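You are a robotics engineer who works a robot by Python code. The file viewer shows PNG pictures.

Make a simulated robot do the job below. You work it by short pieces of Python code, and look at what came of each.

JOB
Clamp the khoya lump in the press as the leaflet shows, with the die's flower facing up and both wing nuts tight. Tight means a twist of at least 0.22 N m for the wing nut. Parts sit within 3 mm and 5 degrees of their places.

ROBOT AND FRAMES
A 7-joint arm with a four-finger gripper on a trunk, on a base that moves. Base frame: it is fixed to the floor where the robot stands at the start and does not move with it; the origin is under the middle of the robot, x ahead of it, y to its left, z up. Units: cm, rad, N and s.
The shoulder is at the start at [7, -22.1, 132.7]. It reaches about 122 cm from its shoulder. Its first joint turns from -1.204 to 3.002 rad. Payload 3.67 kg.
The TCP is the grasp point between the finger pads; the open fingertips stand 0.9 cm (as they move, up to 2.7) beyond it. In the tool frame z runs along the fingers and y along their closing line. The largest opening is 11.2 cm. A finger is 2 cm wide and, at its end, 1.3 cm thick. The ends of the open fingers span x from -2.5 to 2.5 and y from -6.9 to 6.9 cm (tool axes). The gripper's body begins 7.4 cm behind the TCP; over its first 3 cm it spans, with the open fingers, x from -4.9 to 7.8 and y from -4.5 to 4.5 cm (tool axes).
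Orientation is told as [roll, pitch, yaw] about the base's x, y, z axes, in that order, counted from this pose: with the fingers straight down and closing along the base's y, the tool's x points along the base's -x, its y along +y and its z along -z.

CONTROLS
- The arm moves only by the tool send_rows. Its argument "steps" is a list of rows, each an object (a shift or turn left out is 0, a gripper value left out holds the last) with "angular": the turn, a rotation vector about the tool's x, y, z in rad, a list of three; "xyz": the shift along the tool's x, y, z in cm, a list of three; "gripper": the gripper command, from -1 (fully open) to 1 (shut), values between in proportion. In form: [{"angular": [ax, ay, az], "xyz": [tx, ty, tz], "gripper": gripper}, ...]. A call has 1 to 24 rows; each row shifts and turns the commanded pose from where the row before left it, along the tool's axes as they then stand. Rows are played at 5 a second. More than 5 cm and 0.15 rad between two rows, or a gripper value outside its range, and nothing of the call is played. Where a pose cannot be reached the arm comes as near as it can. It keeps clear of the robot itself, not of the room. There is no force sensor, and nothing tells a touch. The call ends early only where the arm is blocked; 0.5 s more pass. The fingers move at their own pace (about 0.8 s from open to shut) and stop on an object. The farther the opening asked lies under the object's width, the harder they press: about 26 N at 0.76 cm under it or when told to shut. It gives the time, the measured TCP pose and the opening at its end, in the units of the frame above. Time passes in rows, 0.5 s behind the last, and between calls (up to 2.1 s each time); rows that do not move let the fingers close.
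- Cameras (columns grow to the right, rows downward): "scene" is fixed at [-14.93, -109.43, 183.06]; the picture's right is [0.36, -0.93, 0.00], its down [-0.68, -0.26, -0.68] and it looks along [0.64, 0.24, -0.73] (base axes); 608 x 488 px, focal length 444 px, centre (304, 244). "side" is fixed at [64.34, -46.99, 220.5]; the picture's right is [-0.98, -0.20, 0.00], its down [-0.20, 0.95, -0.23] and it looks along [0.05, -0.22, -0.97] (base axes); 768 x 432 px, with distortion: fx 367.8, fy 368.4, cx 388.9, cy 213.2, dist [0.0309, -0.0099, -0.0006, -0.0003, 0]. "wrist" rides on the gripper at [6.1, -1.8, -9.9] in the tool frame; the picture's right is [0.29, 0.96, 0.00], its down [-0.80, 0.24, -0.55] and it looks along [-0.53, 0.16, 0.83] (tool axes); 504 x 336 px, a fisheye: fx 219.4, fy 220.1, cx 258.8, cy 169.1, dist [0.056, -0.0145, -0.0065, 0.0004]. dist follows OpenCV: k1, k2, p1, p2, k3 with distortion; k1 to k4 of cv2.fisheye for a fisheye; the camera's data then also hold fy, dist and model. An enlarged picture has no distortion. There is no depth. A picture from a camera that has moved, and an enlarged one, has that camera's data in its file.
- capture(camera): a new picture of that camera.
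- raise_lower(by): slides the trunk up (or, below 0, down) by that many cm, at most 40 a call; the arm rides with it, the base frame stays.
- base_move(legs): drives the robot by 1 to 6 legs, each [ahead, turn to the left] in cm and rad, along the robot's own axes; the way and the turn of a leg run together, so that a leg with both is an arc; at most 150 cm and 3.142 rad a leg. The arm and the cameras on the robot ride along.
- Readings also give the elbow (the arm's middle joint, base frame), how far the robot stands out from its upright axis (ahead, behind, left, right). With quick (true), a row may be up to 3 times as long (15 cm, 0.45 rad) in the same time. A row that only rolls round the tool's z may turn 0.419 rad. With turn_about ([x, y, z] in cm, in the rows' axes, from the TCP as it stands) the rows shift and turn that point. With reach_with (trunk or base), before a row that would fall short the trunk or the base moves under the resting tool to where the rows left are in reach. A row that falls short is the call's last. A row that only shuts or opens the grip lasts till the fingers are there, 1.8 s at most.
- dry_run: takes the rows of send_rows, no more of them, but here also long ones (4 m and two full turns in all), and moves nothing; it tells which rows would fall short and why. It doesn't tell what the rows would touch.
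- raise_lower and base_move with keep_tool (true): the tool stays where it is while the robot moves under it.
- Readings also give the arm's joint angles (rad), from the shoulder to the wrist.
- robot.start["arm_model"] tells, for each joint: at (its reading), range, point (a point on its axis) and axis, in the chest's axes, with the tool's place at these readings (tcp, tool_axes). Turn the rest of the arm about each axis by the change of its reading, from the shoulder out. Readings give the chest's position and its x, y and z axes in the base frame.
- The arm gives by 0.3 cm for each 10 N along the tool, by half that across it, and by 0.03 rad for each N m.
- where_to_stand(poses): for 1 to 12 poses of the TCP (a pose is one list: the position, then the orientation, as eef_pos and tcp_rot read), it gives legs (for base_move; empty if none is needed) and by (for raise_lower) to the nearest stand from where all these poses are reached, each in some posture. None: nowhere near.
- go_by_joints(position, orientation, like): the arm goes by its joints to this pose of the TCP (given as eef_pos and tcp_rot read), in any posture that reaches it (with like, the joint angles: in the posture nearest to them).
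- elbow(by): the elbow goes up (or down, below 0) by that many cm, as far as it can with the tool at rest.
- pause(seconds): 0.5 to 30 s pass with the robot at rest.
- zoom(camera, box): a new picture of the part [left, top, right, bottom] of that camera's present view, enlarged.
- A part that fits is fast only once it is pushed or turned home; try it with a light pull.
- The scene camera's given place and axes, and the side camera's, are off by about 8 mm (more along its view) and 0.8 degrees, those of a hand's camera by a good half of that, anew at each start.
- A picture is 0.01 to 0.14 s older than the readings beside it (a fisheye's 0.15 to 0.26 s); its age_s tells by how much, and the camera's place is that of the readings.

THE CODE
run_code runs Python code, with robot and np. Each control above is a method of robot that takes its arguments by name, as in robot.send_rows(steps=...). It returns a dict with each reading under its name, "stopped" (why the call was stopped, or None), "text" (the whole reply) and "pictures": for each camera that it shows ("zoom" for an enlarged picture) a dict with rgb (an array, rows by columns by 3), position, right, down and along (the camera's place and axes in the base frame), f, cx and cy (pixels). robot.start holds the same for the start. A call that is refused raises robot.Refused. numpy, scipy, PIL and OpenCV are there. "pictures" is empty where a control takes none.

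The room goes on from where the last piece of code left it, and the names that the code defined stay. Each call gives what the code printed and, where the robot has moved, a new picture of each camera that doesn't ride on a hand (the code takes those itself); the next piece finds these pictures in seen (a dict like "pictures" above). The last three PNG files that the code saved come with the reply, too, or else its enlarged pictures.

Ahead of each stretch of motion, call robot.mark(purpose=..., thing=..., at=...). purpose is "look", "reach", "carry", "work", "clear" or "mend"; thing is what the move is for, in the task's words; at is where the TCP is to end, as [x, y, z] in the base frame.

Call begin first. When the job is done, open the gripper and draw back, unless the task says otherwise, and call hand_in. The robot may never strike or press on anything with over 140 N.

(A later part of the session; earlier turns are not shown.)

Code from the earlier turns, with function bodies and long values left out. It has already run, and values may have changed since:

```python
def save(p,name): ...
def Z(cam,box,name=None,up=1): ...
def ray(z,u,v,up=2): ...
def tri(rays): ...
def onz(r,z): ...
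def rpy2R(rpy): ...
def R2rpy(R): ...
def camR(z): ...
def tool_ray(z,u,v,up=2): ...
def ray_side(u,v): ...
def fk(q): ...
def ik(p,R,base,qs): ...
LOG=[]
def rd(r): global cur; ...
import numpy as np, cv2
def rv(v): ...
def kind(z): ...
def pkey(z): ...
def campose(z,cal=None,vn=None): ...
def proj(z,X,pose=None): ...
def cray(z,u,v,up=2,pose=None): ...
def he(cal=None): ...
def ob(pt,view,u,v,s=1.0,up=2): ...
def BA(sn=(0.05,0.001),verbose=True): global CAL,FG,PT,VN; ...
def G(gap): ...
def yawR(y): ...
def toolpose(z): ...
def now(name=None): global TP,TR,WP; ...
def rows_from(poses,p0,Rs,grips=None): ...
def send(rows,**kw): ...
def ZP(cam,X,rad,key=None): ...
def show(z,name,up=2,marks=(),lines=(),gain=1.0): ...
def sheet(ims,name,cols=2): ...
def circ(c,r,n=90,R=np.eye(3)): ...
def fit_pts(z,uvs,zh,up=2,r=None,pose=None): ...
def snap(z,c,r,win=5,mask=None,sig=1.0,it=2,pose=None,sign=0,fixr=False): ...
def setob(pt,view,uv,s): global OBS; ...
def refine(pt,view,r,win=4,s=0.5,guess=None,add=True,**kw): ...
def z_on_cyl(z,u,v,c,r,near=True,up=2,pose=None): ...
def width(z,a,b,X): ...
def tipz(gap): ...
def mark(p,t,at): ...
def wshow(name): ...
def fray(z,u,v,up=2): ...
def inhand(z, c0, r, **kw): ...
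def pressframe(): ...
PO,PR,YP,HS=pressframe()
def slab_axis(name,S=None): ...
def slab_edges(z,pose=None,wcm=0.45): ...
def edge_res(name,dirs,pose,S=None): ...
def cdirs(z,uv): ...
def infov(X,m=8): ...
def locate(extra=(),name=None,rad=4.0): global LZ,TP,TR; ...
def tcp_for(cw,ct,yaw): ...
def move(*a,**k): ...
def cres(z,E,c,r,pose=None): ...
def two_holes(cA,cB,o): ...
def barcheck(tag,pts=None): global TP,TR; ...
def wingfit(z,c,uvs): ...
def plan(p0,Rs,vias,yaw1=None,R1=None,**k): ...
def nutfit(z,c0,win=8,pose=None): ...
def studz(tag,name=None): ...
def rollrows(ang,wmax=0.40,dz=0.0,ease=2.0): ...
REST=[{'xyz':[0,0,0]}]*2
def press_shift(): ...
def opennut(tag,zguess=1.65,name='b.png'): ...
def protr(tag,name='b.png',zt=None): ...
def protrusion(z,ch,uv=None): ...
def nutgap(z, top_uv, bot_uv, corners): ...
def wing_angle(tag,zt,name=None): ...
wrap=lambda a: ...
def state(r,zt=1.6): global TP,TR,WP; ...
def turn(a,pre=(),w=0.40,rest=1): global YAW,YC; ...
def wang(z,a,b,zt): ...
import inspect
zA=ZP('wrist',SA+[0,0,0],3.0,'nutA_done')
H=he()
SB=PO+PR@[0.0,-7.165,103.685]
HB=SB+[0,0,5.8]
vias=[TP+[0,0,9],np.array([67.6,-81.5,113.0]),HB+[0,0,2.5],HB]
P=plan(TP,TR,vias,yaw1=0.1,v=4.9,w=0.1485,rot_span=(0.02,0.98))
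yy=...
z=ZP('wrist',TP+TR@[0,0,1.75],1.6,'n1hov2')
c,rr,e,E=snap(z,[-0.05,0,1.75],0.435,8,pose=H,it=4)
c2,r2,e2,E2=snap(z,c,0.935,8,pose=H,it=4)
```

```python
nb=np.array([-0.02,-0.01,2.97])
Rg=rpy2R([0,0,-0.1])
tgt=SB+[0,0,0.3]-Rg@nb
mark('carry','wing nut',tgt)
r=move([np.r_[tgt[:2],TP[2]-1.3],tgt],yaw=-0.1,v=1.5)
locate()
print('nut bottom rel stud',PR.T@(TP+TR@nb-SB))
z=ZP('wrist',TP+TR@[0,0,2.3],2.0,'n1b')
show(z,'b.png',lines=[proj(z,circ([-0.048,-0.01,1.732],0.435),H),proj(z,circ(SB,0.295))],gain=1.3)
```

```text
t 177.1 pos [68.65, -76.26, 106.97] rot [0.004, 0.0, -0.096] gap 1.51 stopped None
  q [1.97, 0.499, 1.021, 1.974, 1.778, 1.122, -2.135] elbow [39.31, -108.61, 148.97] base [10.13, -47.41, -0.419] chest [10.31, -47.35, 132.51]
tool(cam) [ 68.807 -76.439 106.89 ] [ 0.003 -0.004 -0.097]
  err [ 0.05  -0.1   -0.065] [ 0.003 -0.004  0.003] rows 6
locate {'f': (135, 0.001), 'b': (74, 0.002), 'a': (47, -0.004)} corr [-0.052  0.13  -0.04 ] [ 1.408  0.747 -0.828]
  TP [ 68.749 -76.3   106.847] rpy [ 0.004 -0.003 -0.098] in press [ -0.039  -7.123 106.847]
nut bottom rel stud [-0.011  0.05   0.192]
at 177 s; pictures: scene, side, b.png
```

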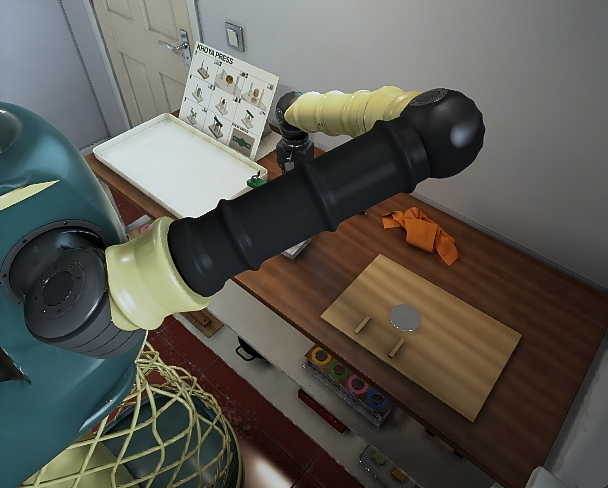

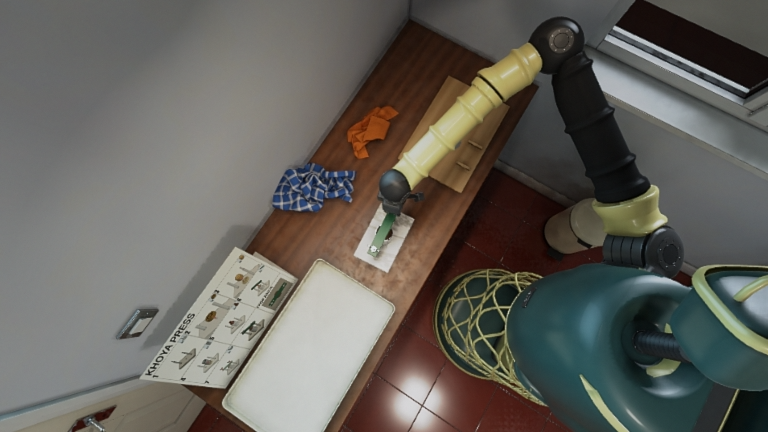

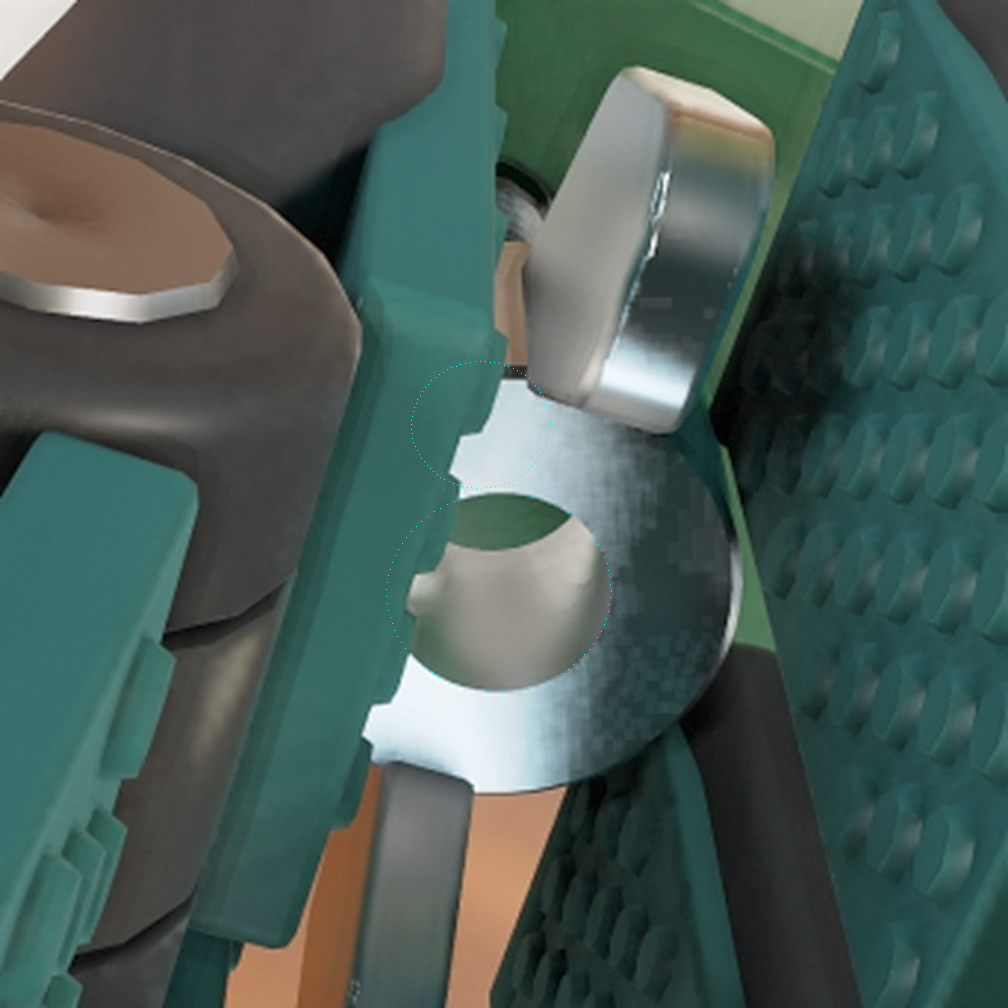

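```python
tgt=np.r_[(TP+PR@[0.01,-0.04,0])[:2],105.17]
mark('carry','wing nut',tgt)
r=move([tgt],yaw=-0.1,v=0.6,R1=TR)
locate()
print('nut bottom rel stud',PR.T@(TP+TR@nb-SB))
z=ZP('wrist',TP+TR@[0,0,2.0],2.0,'n1c')
show(z,'b.png',lines=[proj(z,circ([-0.048,-0.01,1.732],0.435),H),proj(z,circ(SB,0.295))],gain=1.3)
```

```text
t 178.8 pos [68.76, -76.31, 105.43] rot [0.004, -0.002, -0.093] gap 1.51 stopped None
  q [1.951, 0.496, 1.011, 1.972, 1.758, 1.105, -2.129] elbow [39.47, -108.42, 148.31] base [10.13, -47.41, -0.419] chest [10.32, -47.28, 132.52]
tool(cam) [ 68.711 -76.287 105.472] [ 0.006 -0.003 -0.094]
  err [-0.037  0.055  0.302] [ 0.001 -0.001  0.003] rows 8
locate {'f': (135, 0.001), 'b': (74, -0.001), 'a': (47, -0.001)} corr [ 0.04  -0.017 -0.02 ] [-0.577 -0.564 -2.826]
  TP [ 68.76  -76.327 105.454] rpy [ 0.005 -0.004 -0.097] in press [ -0.021  -7.146 105.454]
nut bottom rel stud [ 0.009  0.03  -1.201]
at 179 s; pictures: scene, side, b.png
```

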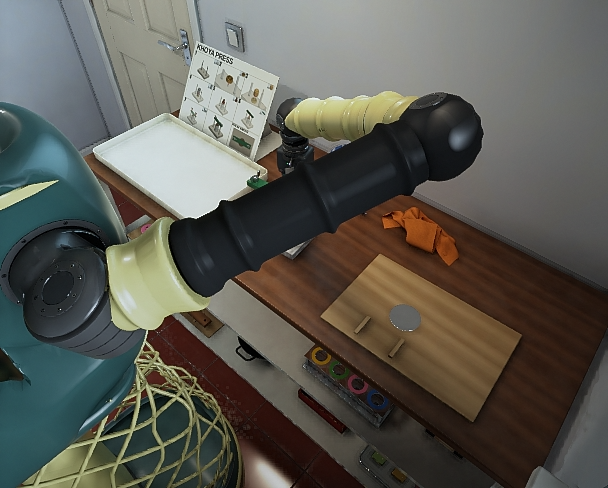

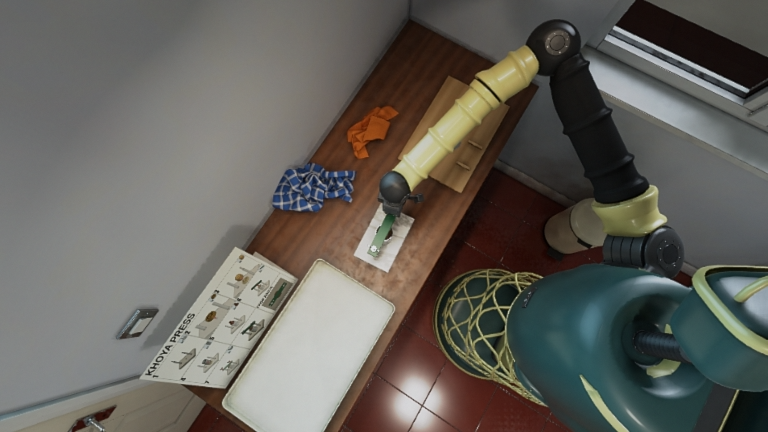

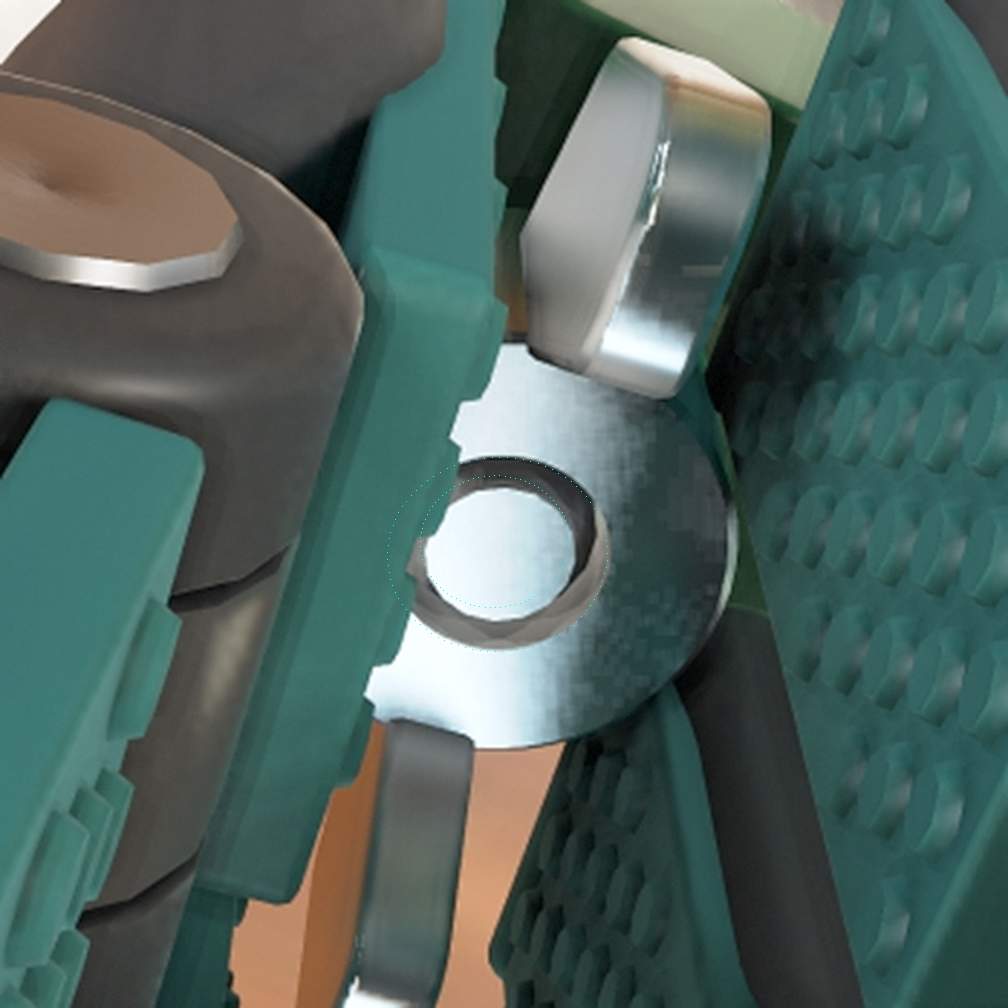

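```python
for l in LOG:
    if l.get('clock',0)>108 and l['clock']<163: print(l['clock'],l['eef_pos'],l['tcp_rot'],l['finger_gap'],l['joint angles'])
for a in (5.0,5.2,5.4,5.6,5.8):
    rows=rollrows(a,0.40,dz=0.08); print(a,len(rows),robot.dry_run(steps=rows)['text'][:200])
```

```text
109.4 [72.43, -62.46, 107.04] [-0.003, 0.001, 0.254] 1.47 [2.119, 0.124, 0.883, 1.869, 2.03, 0.901, -2.426]
110.9 [72.63, -62.4, 106.29] [-0.003, 0.001, 0.254] 1.47 [2.108, 0.12, 0.88, 1.866, 2.021, 0.894, -2.421]
112.4 [72.61, -62.5, 105.65] [-0.003, -0.001, 0.254] 1.47 [2.101, 0.119, 0.874, 1.866, 2.012, 0.888, -2.416]
113.5 [72.64, -62.3, 105.46] [-0.003, 0.001, 0.254] 1.47 [2.098, 0.115, 0.874, 1.864, 2.009, 0.887, -2.414]
116.2 [72.68, -62.36, 105.46] [-0.003, -0.002, -2.646] 1.47 [2.297, -0.101, 0.627, 1.862, 2.438, 0.632, 0.197]
118.9 [72.59, -62.29, 105.39] [0.002, 0.003, 0.703] 1.47 [2.368, -0.215, 0.527, 1.859, 2.71, 0.559, 2.916]
123.5 [72.71, -62.38, 105.22] [0.003, 0.001, 0.701] 5.56 [1.824, 0.276, 1.182, 1.864, 1.726, 1.201, -2.752]
128.4 [72.65, -62.28, 105.02] [0.004, 0.003, 0.701] 1.47 [2.354, -0.197, 0.539, 1.861, 2.665, 0.562, 2.957]
133.3 [72.47, -62.42, 105.01] [0.001, 0.003, 0.701] 5.61 [1.819, 0.278, 1.187, 1.864, 1.723, 1.208, -2.752]
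137.9 [72.64, -62.48, 104.92] [0.001, 0.005, 0.705] 1.5 [2.337, -0.173, 0.562, 1.861, 2.594, 0.576, 3.009]
142.7 [72.69, -62.43, 104.87] [-0.003, 0.001, 0.706] 5.56 [1.815, 0.278, 1.189, 1.862, 1.716, 1.21, -2.756]
146.8 [72.74, -62.29, 105.02] [0.0, -0.004, -2.897] 1.48 [2.037, 0.155, 0.932, 1.861, 1.939, 0.951, 0.77]
147.5 [72.74, -62.3, 105.01] [0.0, -0.003, 2.979] 1.48 [2.073, 0.126, 0.888, 1.861, 1.986, 0.902, 1.148]
148.5 [72.73, -62.3, 105.01] [0.001, -0.002, 2.57] 1.48 [2.115, 0.089, 0.84, 1.861, 2.044, 0.848, 1.532]
149.3 [72.73, -62.31, 105.0] [0.001, -0.001, 2.155] 1.48 [2.159, 0.051, 0.785, 1.861, 2.119, 0.791, 1.899]
150.0 [72.72, -62.3, 104.99] [0.0, 0.003, 1.747] 1.48 [2.211, -0.003, 0.724, 1.864, 2.217, 0.726, 2.248]
150.7 [72.72, -62.31, 104.99] [0.005, -0.002, 1.338] 1.48 [2.255, -0.056, 0.668, 1.861, 2.33, 0.672, 2.574]
151.4 [72.72, -62.3, 104.98] [0.004, 0.003, 0.924] 1.48 [2.307, -0.127, 0.6, 1.861, 2.489, 0.609, 2.869]
154.3 [72.63, -62.49, 105.13] [0.002, 0.0, -2.214] 5.59 [1.972, 0.202, 1.011, 1.862, 1.859, 1.031, 0.122]
155.9 [72.51, -62.38, 104.93] [-0.003, 0.001, -2.617] 1.53 [1.998, 0.183, 0.976, 1.862, 1.892, 0.99, 0.508]
156.6 [72.53, -62.35, 104.92] [0.0, -0.006, -3.011] 1.5 [2.032, 0.157, 0.937, 1.859, 1.936, 0.955, 0.885]
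157.4 [72.69, -62.47, 105.06] [0.0, -0.004, 2.869] 1.57 [2.082, 0.122, 0.881, 1.861, 1.997, 0.894, 1.257]
158.3 [72.66, -62.43, 105.06] [0.001, -0.002, 2.778] 1.46 [2.091, 0.113, 0.869, 1.861, 2.009, 0.883, 1.344]
159.2 [72.66, -62.43, 105.06] [0.0, -0.004, 2.695] 1.51 [2.098, 0.106, 0.86, 1.861, 2.021, 0.873, 1.415]
160.5 [72.66, -62.43, 105.06] [0.002, -0.002, 2.585] 1.57 [2.11, 0.096, 0.846, 1.861, 2.039, 0.859, 1.52]
162.1 [72.49, -62.26, 104.92] [0.001, -0.003, 2.564] 4.56 [2.112, 0.094, 0.843, 1.862, 2.04, 0.853, 1.538]
5.0 15 every row is in reach
5.2 15 every row is in reach
5.4 16 every row is in reach
5.6 17 every row is in reach
5.8 17 every row is in reach
at 179 s; pictures: scene, side
```

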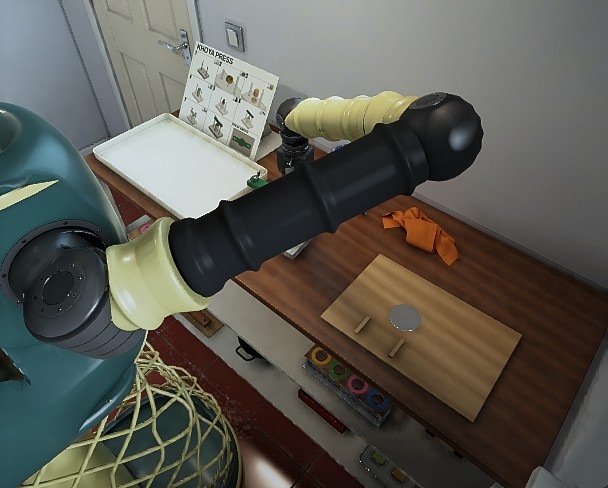

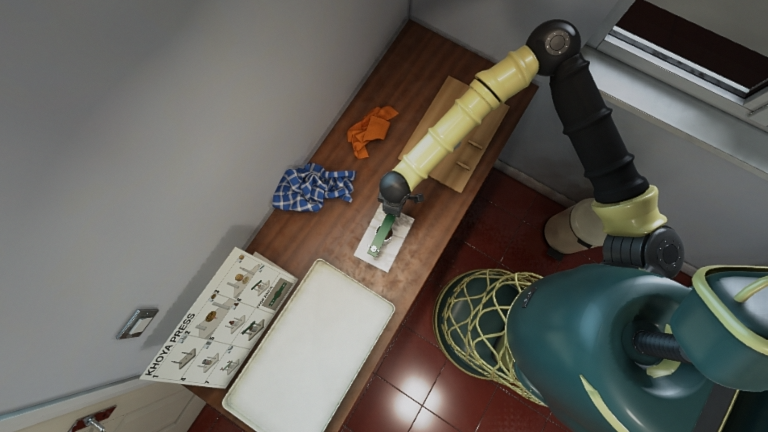

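```python
YC=YAW=-0.097
mark('work','wing nut',TP)
rows=rollrows(5.56,0.40)+REST[:1]
r=rd(robot.send_rows(steps=rows)); YC-=5.56; YAW=YC
now(); locate()
SAy=SB
z=ZP('wrist',TP+TR@[0,0,2.0],2.0,'n1d')
show(z,'b.png',lines=[proj(z,circ([-0.048,-0.01,1.732],0.435),H),proj(z,circ(SB,0.295))],gain=1.3)
print(wrap(R2rpy(TR)[2]-YC))
```

```text
t 182.4 pos [68.77, -76.24, 105.32] rot [-0.003, 0.0, 0.627] gap 1.48 stopped None
  q [2.382, -0.024, 0.387, 1.969, 2.611, 0.504, 2.873] elbow [43.64, -83.37, 167.94] base [10.13, -47.41, -0.419] chest [10.38, -47.29, 132.6]
tool(cam) [ 68.926 -76.297 105.449] [-0.002 -0.004  0.625]
locate {'f': (9, 0.008), 'k': (10, 0.003)} corr [-0.142  0.04   0.125] [0.935 1.765 2.766]
  TP [ 68.753 -76.237 105.572] rpy [-0.    -0.003  0.628] in press [ -0.052  -7.061 105.572]
0.0016415862331307096
at 182 s; pictures: scene, side, b.png
```

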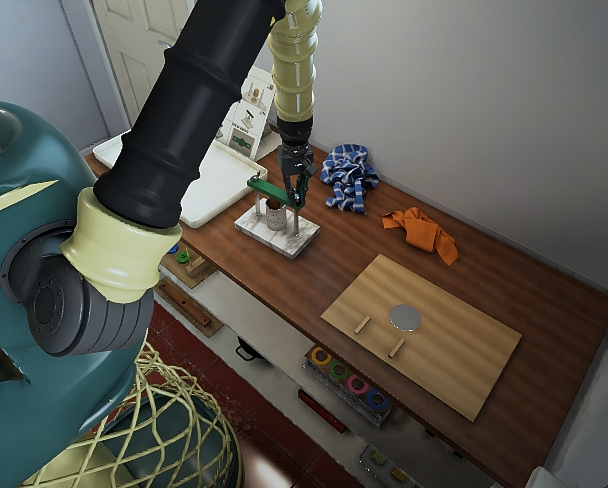

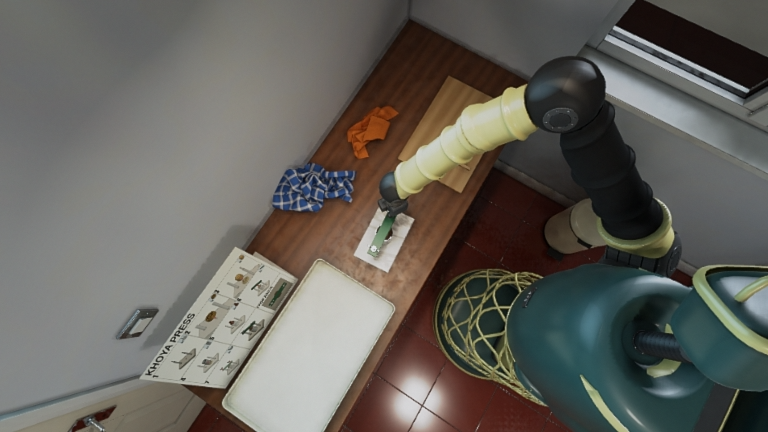

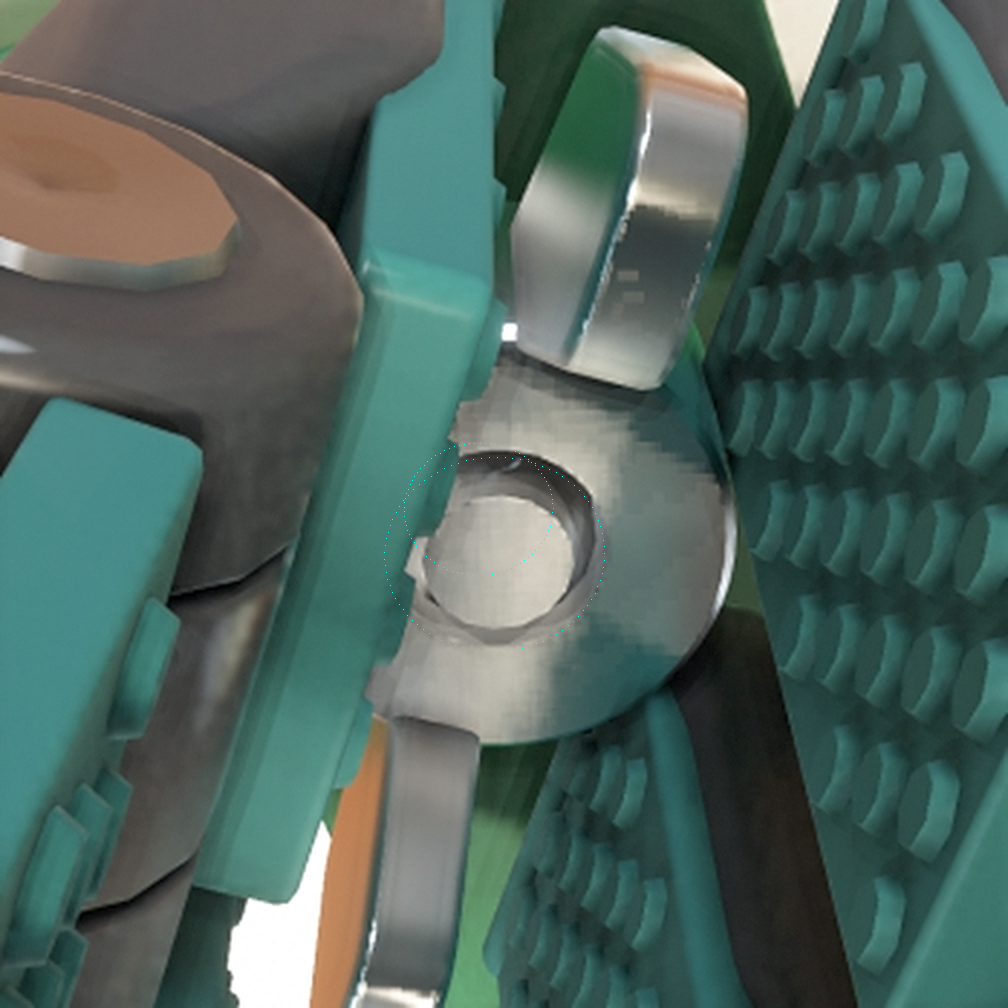

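```python
mark('work','wing nut',TP)
rows=[{'gripper':G(5.6)}]+rollrows(-2*np.pi,0.415)+REST[:1]
print(len(rows),robot.dry_run(steps=rows)['text'][:200])
r=rd(robot.send_rows(steps=rows)); YC+=2*np.pi; YAW=YC
now(); z,ch=opennut('n1e',1.6)
```

```text
20 every row is in reach
t 187.4 pos [68.7, -76.34, 105.3] rot [0.004, 0.001, 0.621] gap 5.56 stopped None
  q [1.911, 0.511, 1.052, 1.969, 1.731, 1.145, -2.836] elbow [39.45, -109.37, 146.65] base [10.13, -47.41, -0.419] chest [10.33, -47.5, 132.69]
tool(cam) [ 68.812 -76.345 105.392] [ 0.003 -0.001  0.621]
hub [-0.043  0.044  1.6  ] 0.9223943292718804 0.012533677903720019 -> [-0.117  0.071  1.744]
at 187 s; pictures: scene, side, b.png
```

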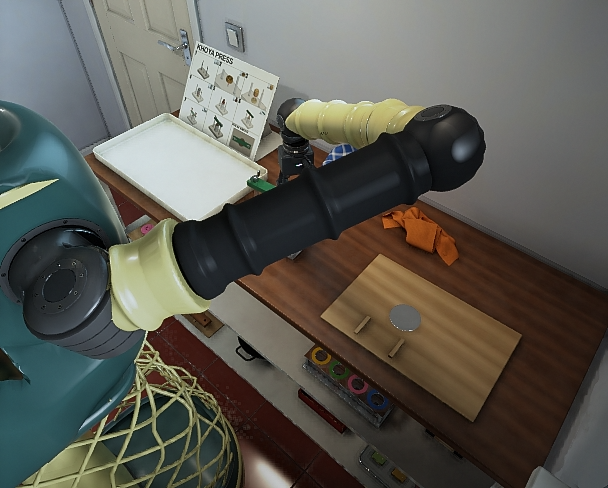

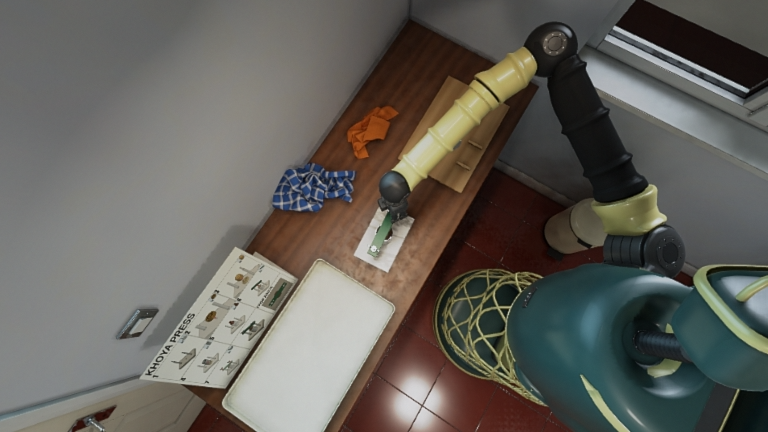

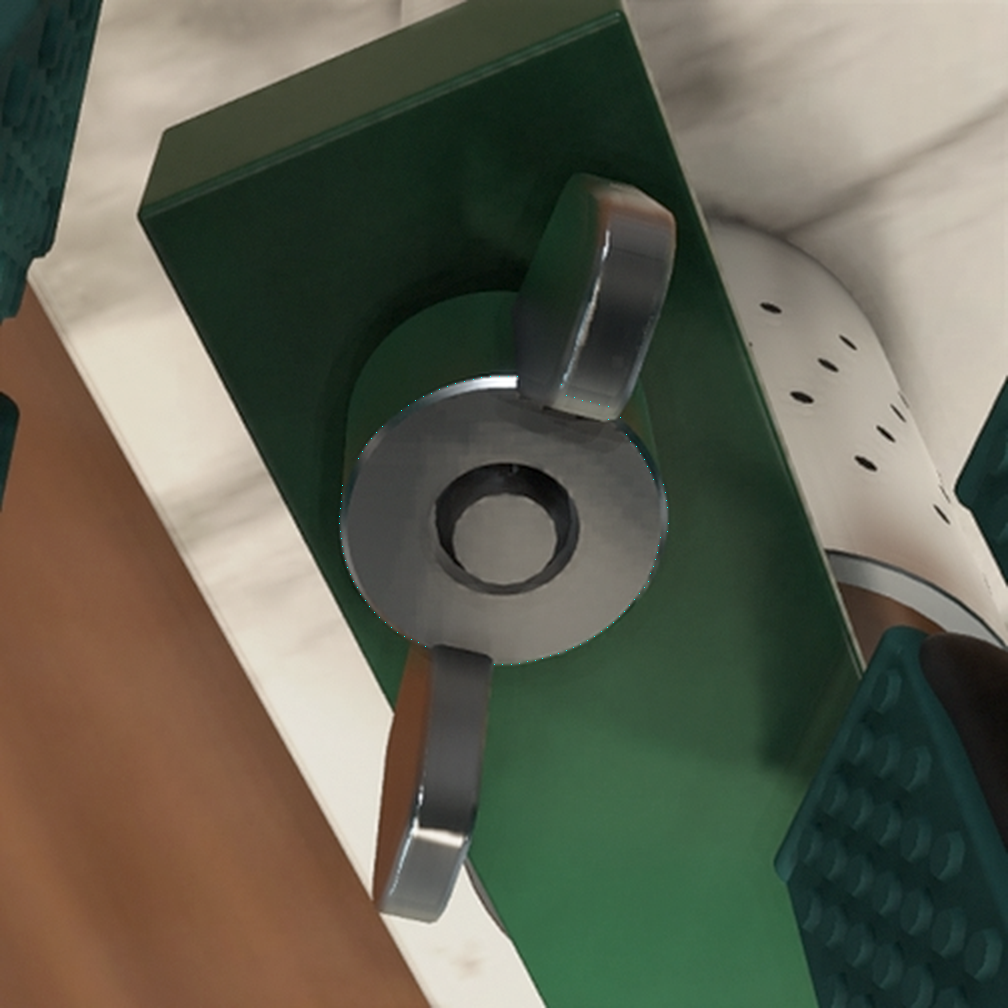

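```python
def stroke(ang,dz,corr=(0,0)):
    global YC,YAW
    rr=rollrows(ang,0.415,dz=dz); rr[0]=dict(rr[0]); x=rr[0].get('xyz',[0,0,0]); rr[0]['xyz']=[float(corr[0]),float(corr[1]),x[2]]
    rows=[{'gripper':G(0.6)}]+rr
    r=rd(robot.send_rows(steps=rows)); YC-=ang; YAW=YC
    print('lag',wrap(r['tcp_rot'][2]-YC)); return r
def back(ang):
    global YC,YAW
    rows=[{'gripper':G(5.6)}]+rollrows(-ang,0.415)+REST[:1]
    r=rd(robot.send_rows(steps=rows)); YC+=ang; YAW=YC; return r
mark('work','wing nut',TP)
r=stroke(2*np.pi,0.125,(-0.06,0.04))
assert r['stopped'] is None and abs(r['finger_gap']-1.49)<0.2
r=back(2*np.pi); assert r['stopped'] is None
now(); z,ch=opennut('n1f',1.7,'a.png')
w_=None
ok=np.hypot(*ch[:2])<0.25
print('ok',ok)
if ok:
    r=stroke(2*np.pi,0.125,ch[:2]*0.5)
    assert r['stopped'] is None and abs(r['finger_gap']-1.49)<0.2
    r=back(2*np.pi); now(); z,ch=opennut('n1g2',1.7,'b.png')
```

```text
t 192.1 pos [68.8, -76.31, 105.22] rot [-0.003, 0.001, 0.616] gap 1.46 stopped None
  q [2.372, -0.009, 0.401, 1.969, 2.562, 0.511, 2.923] elbow [43.65, -84.56, 167.72] base [10.13, -47.41, -0.419] chest [10.36, -47.47, 132.75]
lag -0.010185307179586545
t 196.7 pos [68.67, -76.24, 105.02] rot [0.003, -0.002, 0.626] gap 5.58 stopped None
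  q [1.904, 0.511, 1.056, 1.967, 1.726, 1.147, -2.841] elbow [39.54, -109.4, 146.3] base [10.13, -47.41, -0.419] chest [10.27, -47.41, 132.66]
tool(cam) [ 68.815 -76.377 105.105] [ 0.004 -0.001  0.626]
hub [-0.037 -0.07   1.7  ] 0.9325186257049716 0.011897968876175346 -> [-0.051 -0.065  1.728]
ok True
t 201.3 pos [68.8, -76.31, 104.93] rot [0.002, -0.001, 0.622] gap 1.47 stopped None
  q [2.356, 0.01, 0.414, 1.967, 2.522, 0.522, 2.951] elbow [43.6, -85.55, 167.06] base [10.13, -47.41, -0.419] chest [10.25, -47.4, 132.71]
lag -0.004185307179586317
t 205.7 pos [68.81, -76.28, 104.86] rot [0.006, -0.002, 0.626] gap 5.57 stopped None
  q [1.899, 0.513, 1.063, 1.965, 1.724, 1.152, -2.84] elbow [39.53, -109.43, 146.21] base [10.13, -47.41, -0.419] chest [10.25, -47.38, 132.6]
tool(cam) [ 68.84  -76.226 104.989] [ 0.005 -0.002  0.626]
hub [ 0.04  -0.065  1.7  ] 0.9345467037345747 0.012170993166833649 -> [ 0.037 -0.064  1.705]
at 206 s; pictures: scene, side, a.png, b.png
```

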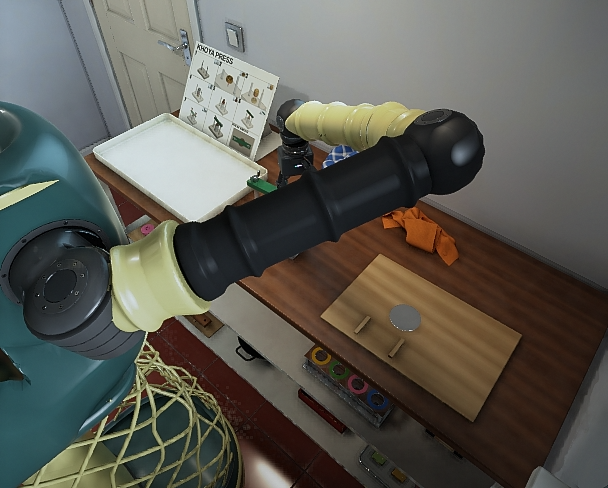

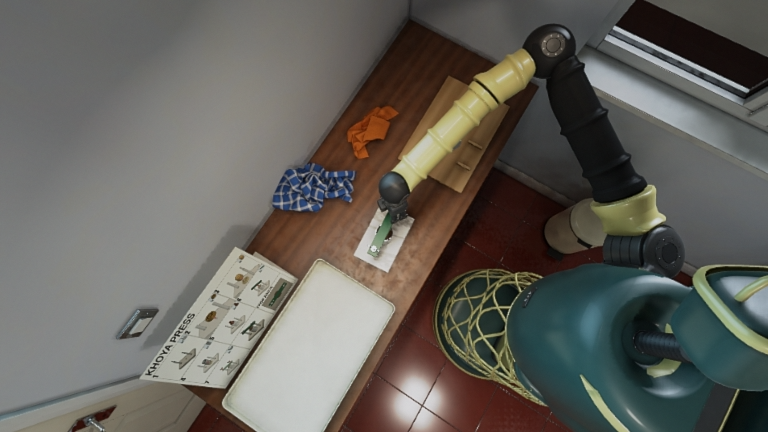

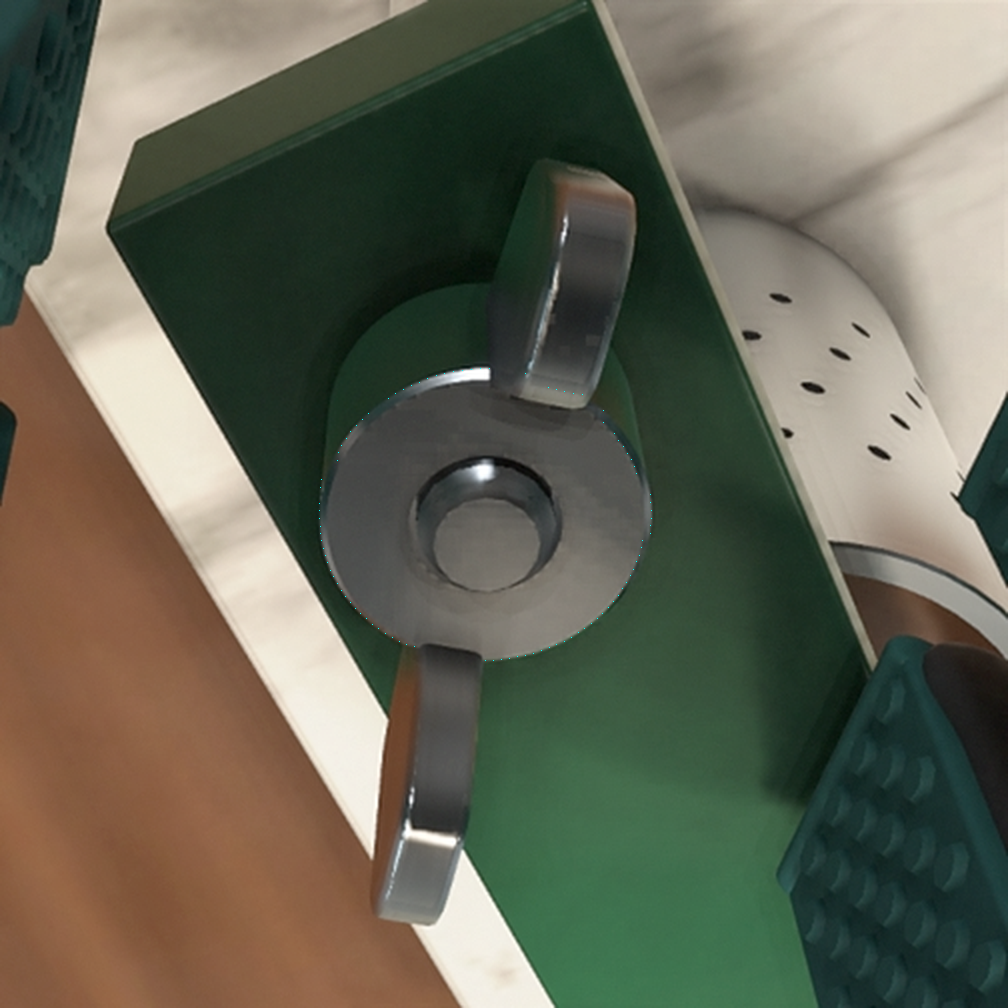

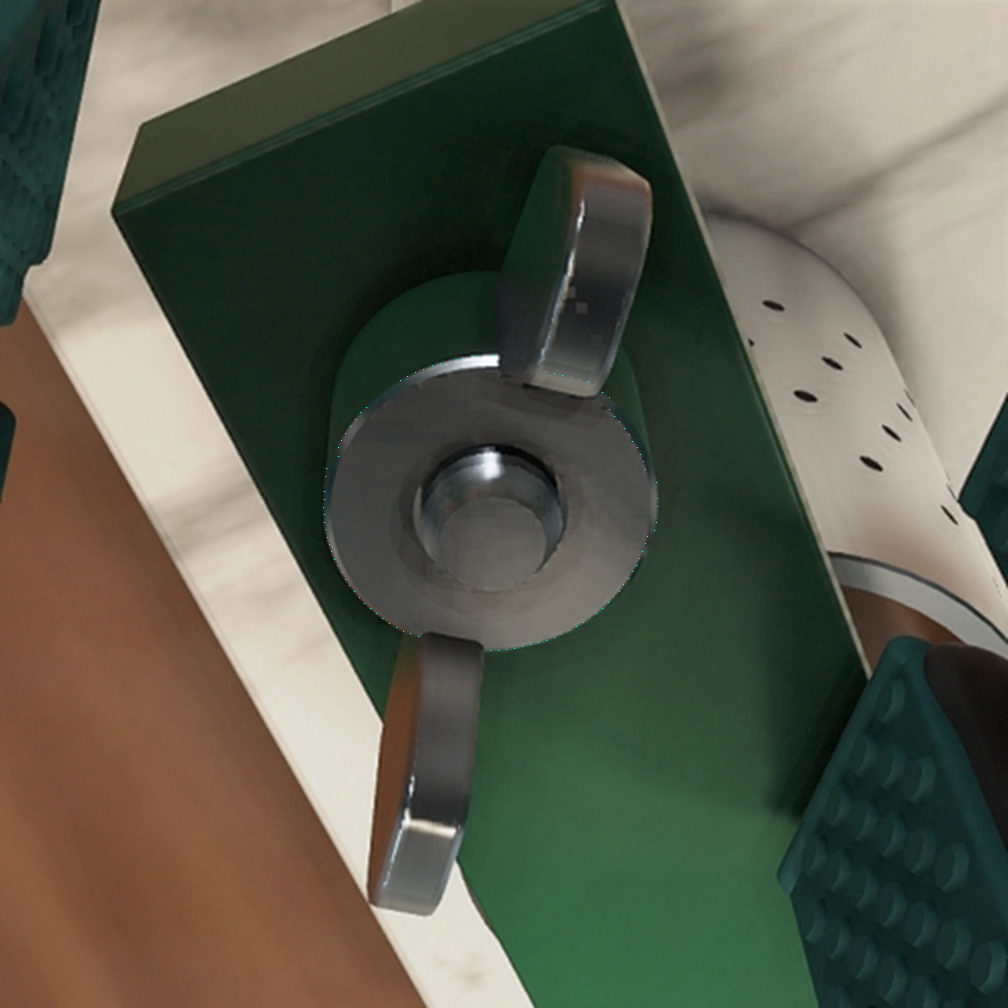

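```python
def protr(z,zg,guess):
    c,rr,e,E=snap(z,[0,0,zg],0.935,14,pose=H,it=4); ch=H[1]+(c-H[1])*0.935/rr
    best=None
    c2,r2,e2,E2=snap(z,ch-[0,0,guess],0.295,4,pose=H,it=3,fixr=True)
    # intersect the ray through the stud top with the nut axis
    d=c2-H[1]; t=((ch-H[1])[:2]@d[:2])/(d[:2]@d[:2]); p=H[1]+t*d
    print('hub',ch,'stud',p,'protrusion',ch[2]-p[2],'fit',e,e2)
    return show(z,None,1.4,lines=[E,proj(z,circ(c2,0.295),H)],gain=1.5)
sheet([protr(zA,1.7,0.5),protr(z,1.7,0.36)],'b.png',2)
```

```text
hub [ 0.098 -0.073  1.716] stud [ 0.1   -0.068  1.172] protrusion 0.5439161186012793 fit 0.013668849664241858 0.009477095921530352
hub [ 0.037 -0.064  1.705] stud [ 0.043 -0.047  1.3  ] protrusion 0.4050320880401248 fit 0.012170993166833649 0.007517924314138731
at 206 s; pictures: b.png
```

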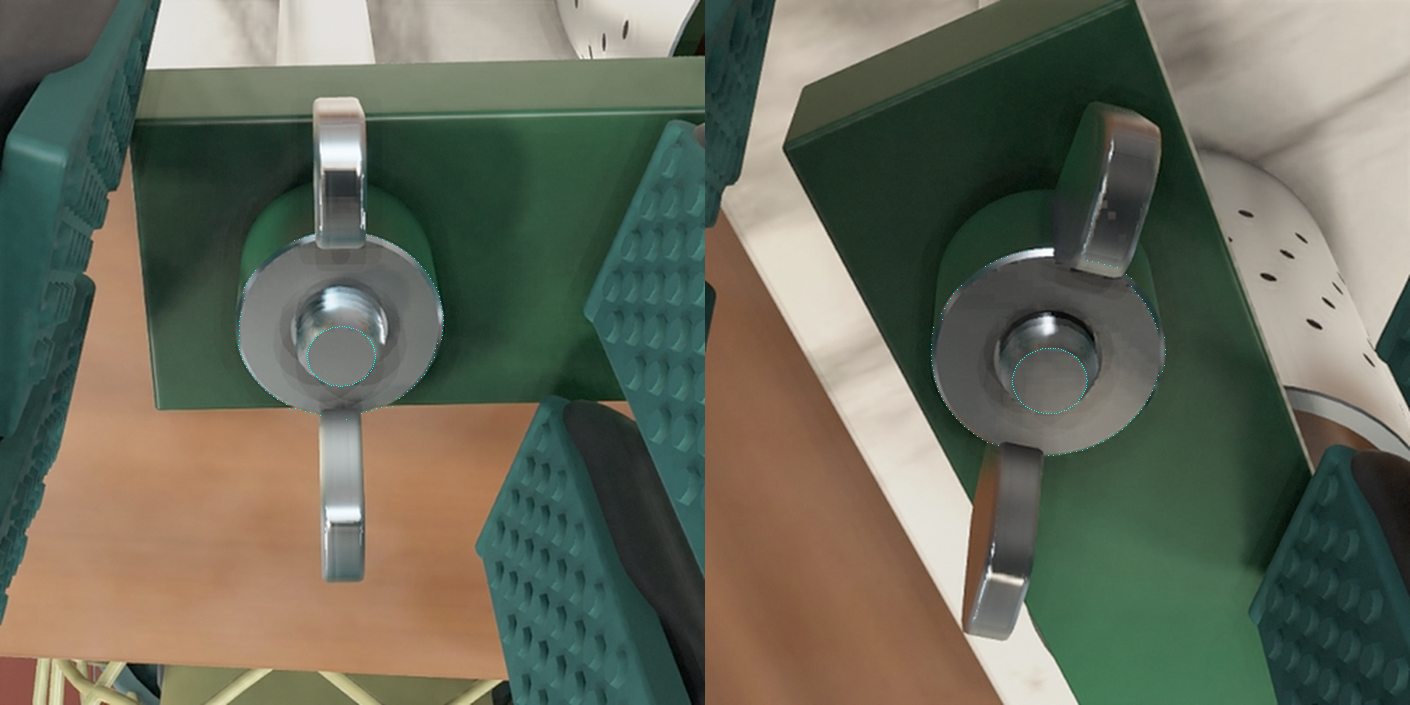

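```python
mark('work','wing nut',TP)
r=stroke(5.5,0.07,(0.02,-0.04))
assert r['stopped'] is None and abs(r['finger_gap']-1.49)<0.2
r=back(np.pi); now(); z,ch=opennut('n1h2',1.7,None)
protr(z,1.7,0.5).save('b.png')
print(YC)
```

```text
t 210.0 pos [68.77, -76.31, 104.8] rot [-0.001, -0.002, 1.403] gap 1.49 stopped None
  q [2.278, 0.162, 0.548, 1.969, 2.211, 0.648, 2.41] elbow [42.65, -93.16, 163.93] base [10.13, -47.41, -0.419] chest [10.46, -47.3, 132.65]
lag -0.006370614359171967
t 212.8 pos [68.79, -76.35, 104.84] rot [-0.003, 0.0, -1.731] gap 5.56 stopped None
  q [2.007, 0.45, 0.927, 1.965, 1.806, 1.031, -0.508] elbow [40.2, -106.59, 150.94] base [10.13, -47.41, -0.419] chest [10.46, -47.34, 132.62]
tool(cam) [ 68.764 -76.247 104.887] [-0.004  0.003 -1.732]
hub [ 0.069 -0.108  1.7  ] 0.9260798302564734 0.011440113350965357 -> [ 0.018 -0.091  1.802]
hub [ 0.018 -0.091  1.802] stud [ 0.024 -0.076  1.297] protrusion 0.5049708463414184 fit 0.011440113350965357 0.005059204542072514
-1.7322220392306207
at 213 s; pictures: scene, side, b.png
```

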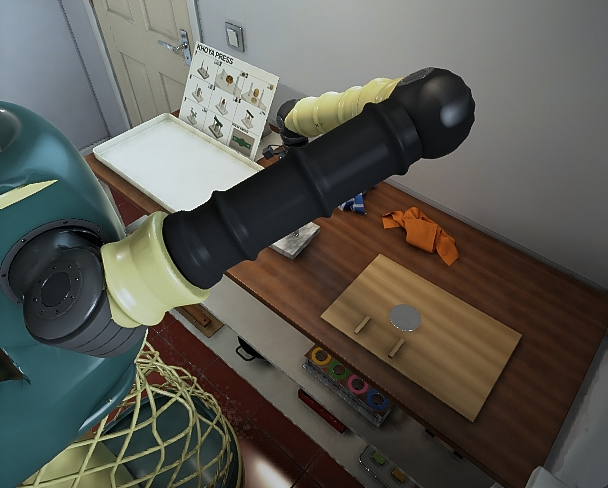

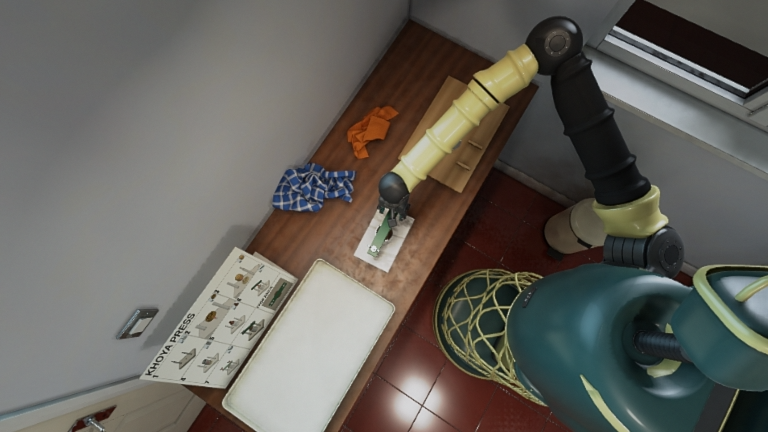

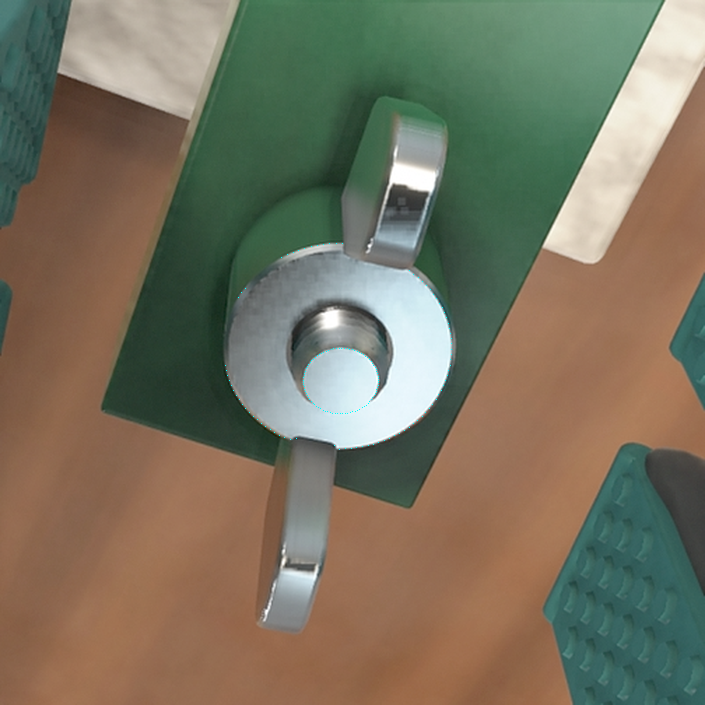

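```python
CROPS=[]
mark('work','wing nut',TP)
r=turn(1.3,pre=[{'gripper':G(0.6)}],rest=2); lag=state(r)
if lag<0.006:
    r=turn(0.35,rest=2); lag=state(r)
sheet(CROPS,'c.png',4)
```

```text
YC -3.032 lag -0.0045 (-0.003 -0.0063) gap 1.48 q7 0.759 z 104.96 None
YC -3.382 lag -0.0010 (0.000 -0.0021) gap 1.48 q7 1.087 z 104.84 None
at 216 s; pictures: scene, side, c.png
```

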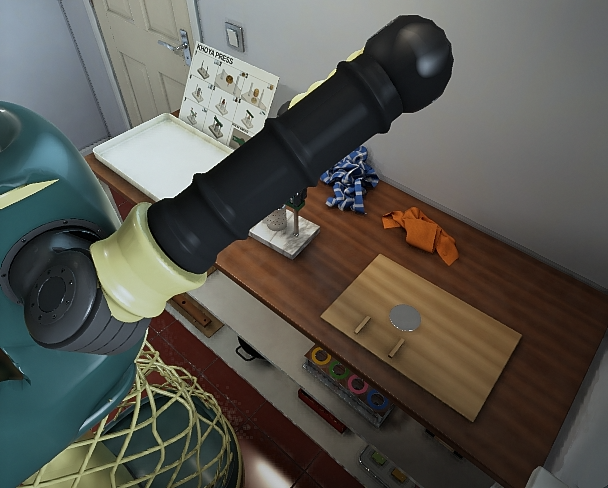

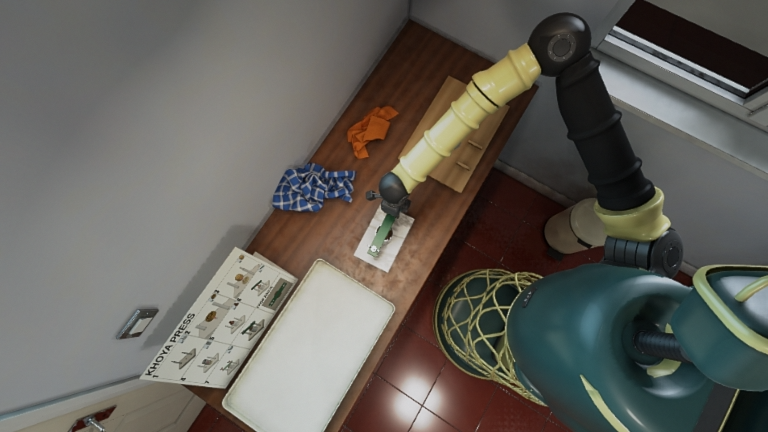

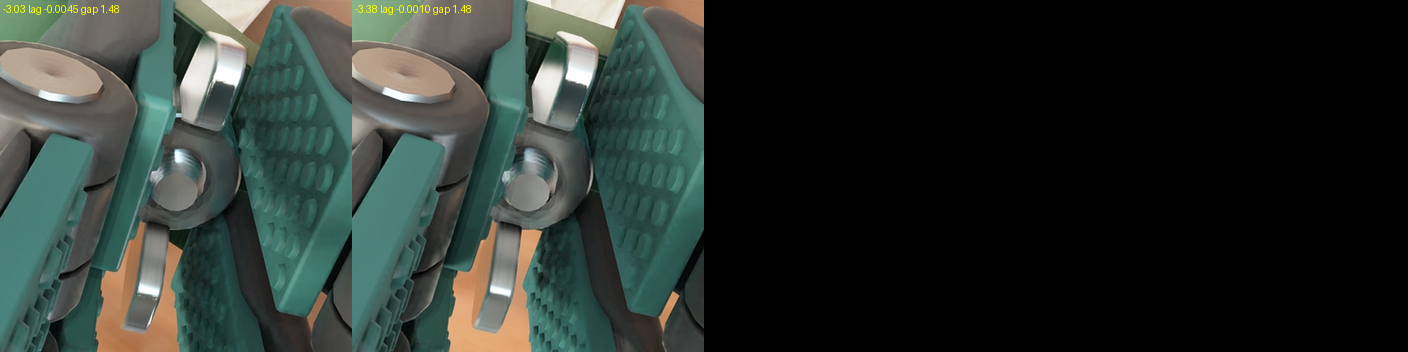

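```python
r=turn(0.40,rest=2); lag=state(r)
sheet(CROPS,'c.png',4)
```

```text
YC -3.782 lag 0.0065 (0.007 0.0060) gap 1.57 q7 1.450 z 105.00 None
at 217 s; pictures: scene, side, c.png
```

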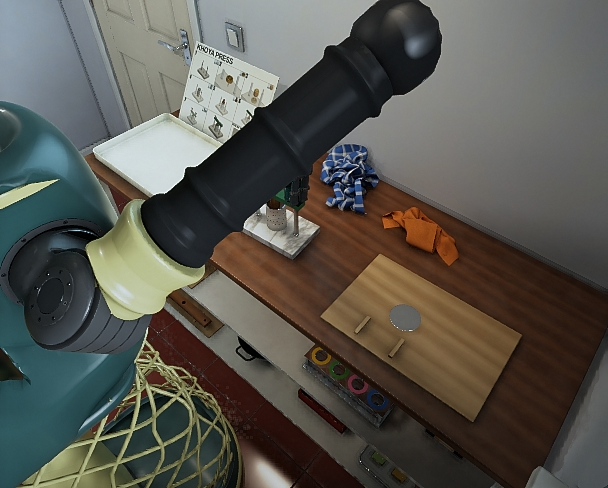

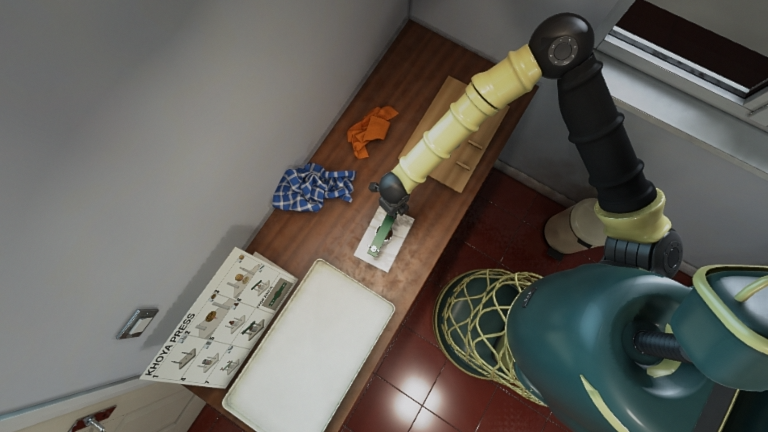

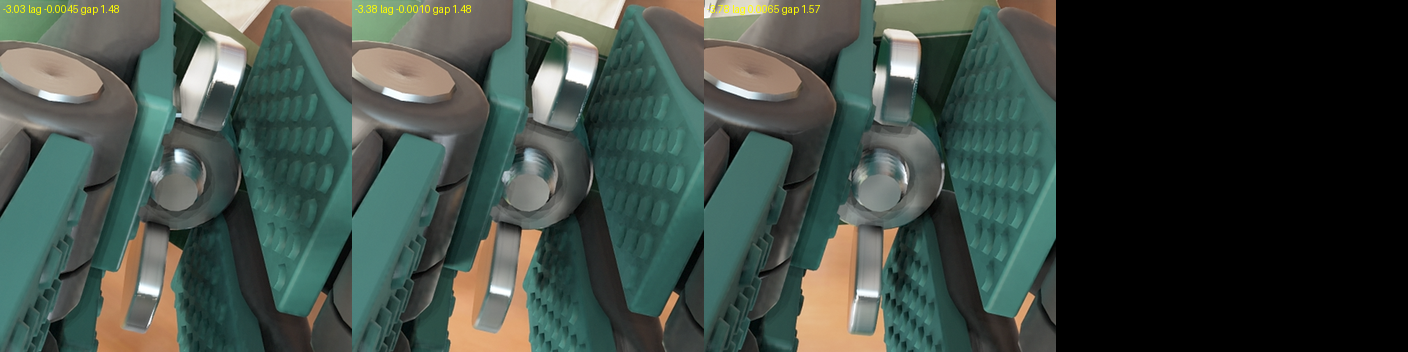

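```python
r=robot.send_rows(steps=[{'angular':[0,0,a]} for a in (0.12,0.10,0.07,0.04)]+REST[:2]); YC-=0.33; YAW=YC; LOG.append({k:v for k,v in r.items() if k!='pictures'})
lag=state(r)
sheet(CROPS,'c.png',4)
try: press_shift()
except Exception as e: print(e)
```

```text
YC -4.112 lag 0.0162 (0.017 0.0154) gap 1.57 q7 1.745 z 104.80 None
press check [('k', 34, -0.047), ('k', 12, -0.054), ('a', 15, -0.03)] studB [  0.027  -7.147 103.685] 0.307 0.014
at 219 s; pictures: scene, side, c.png
```

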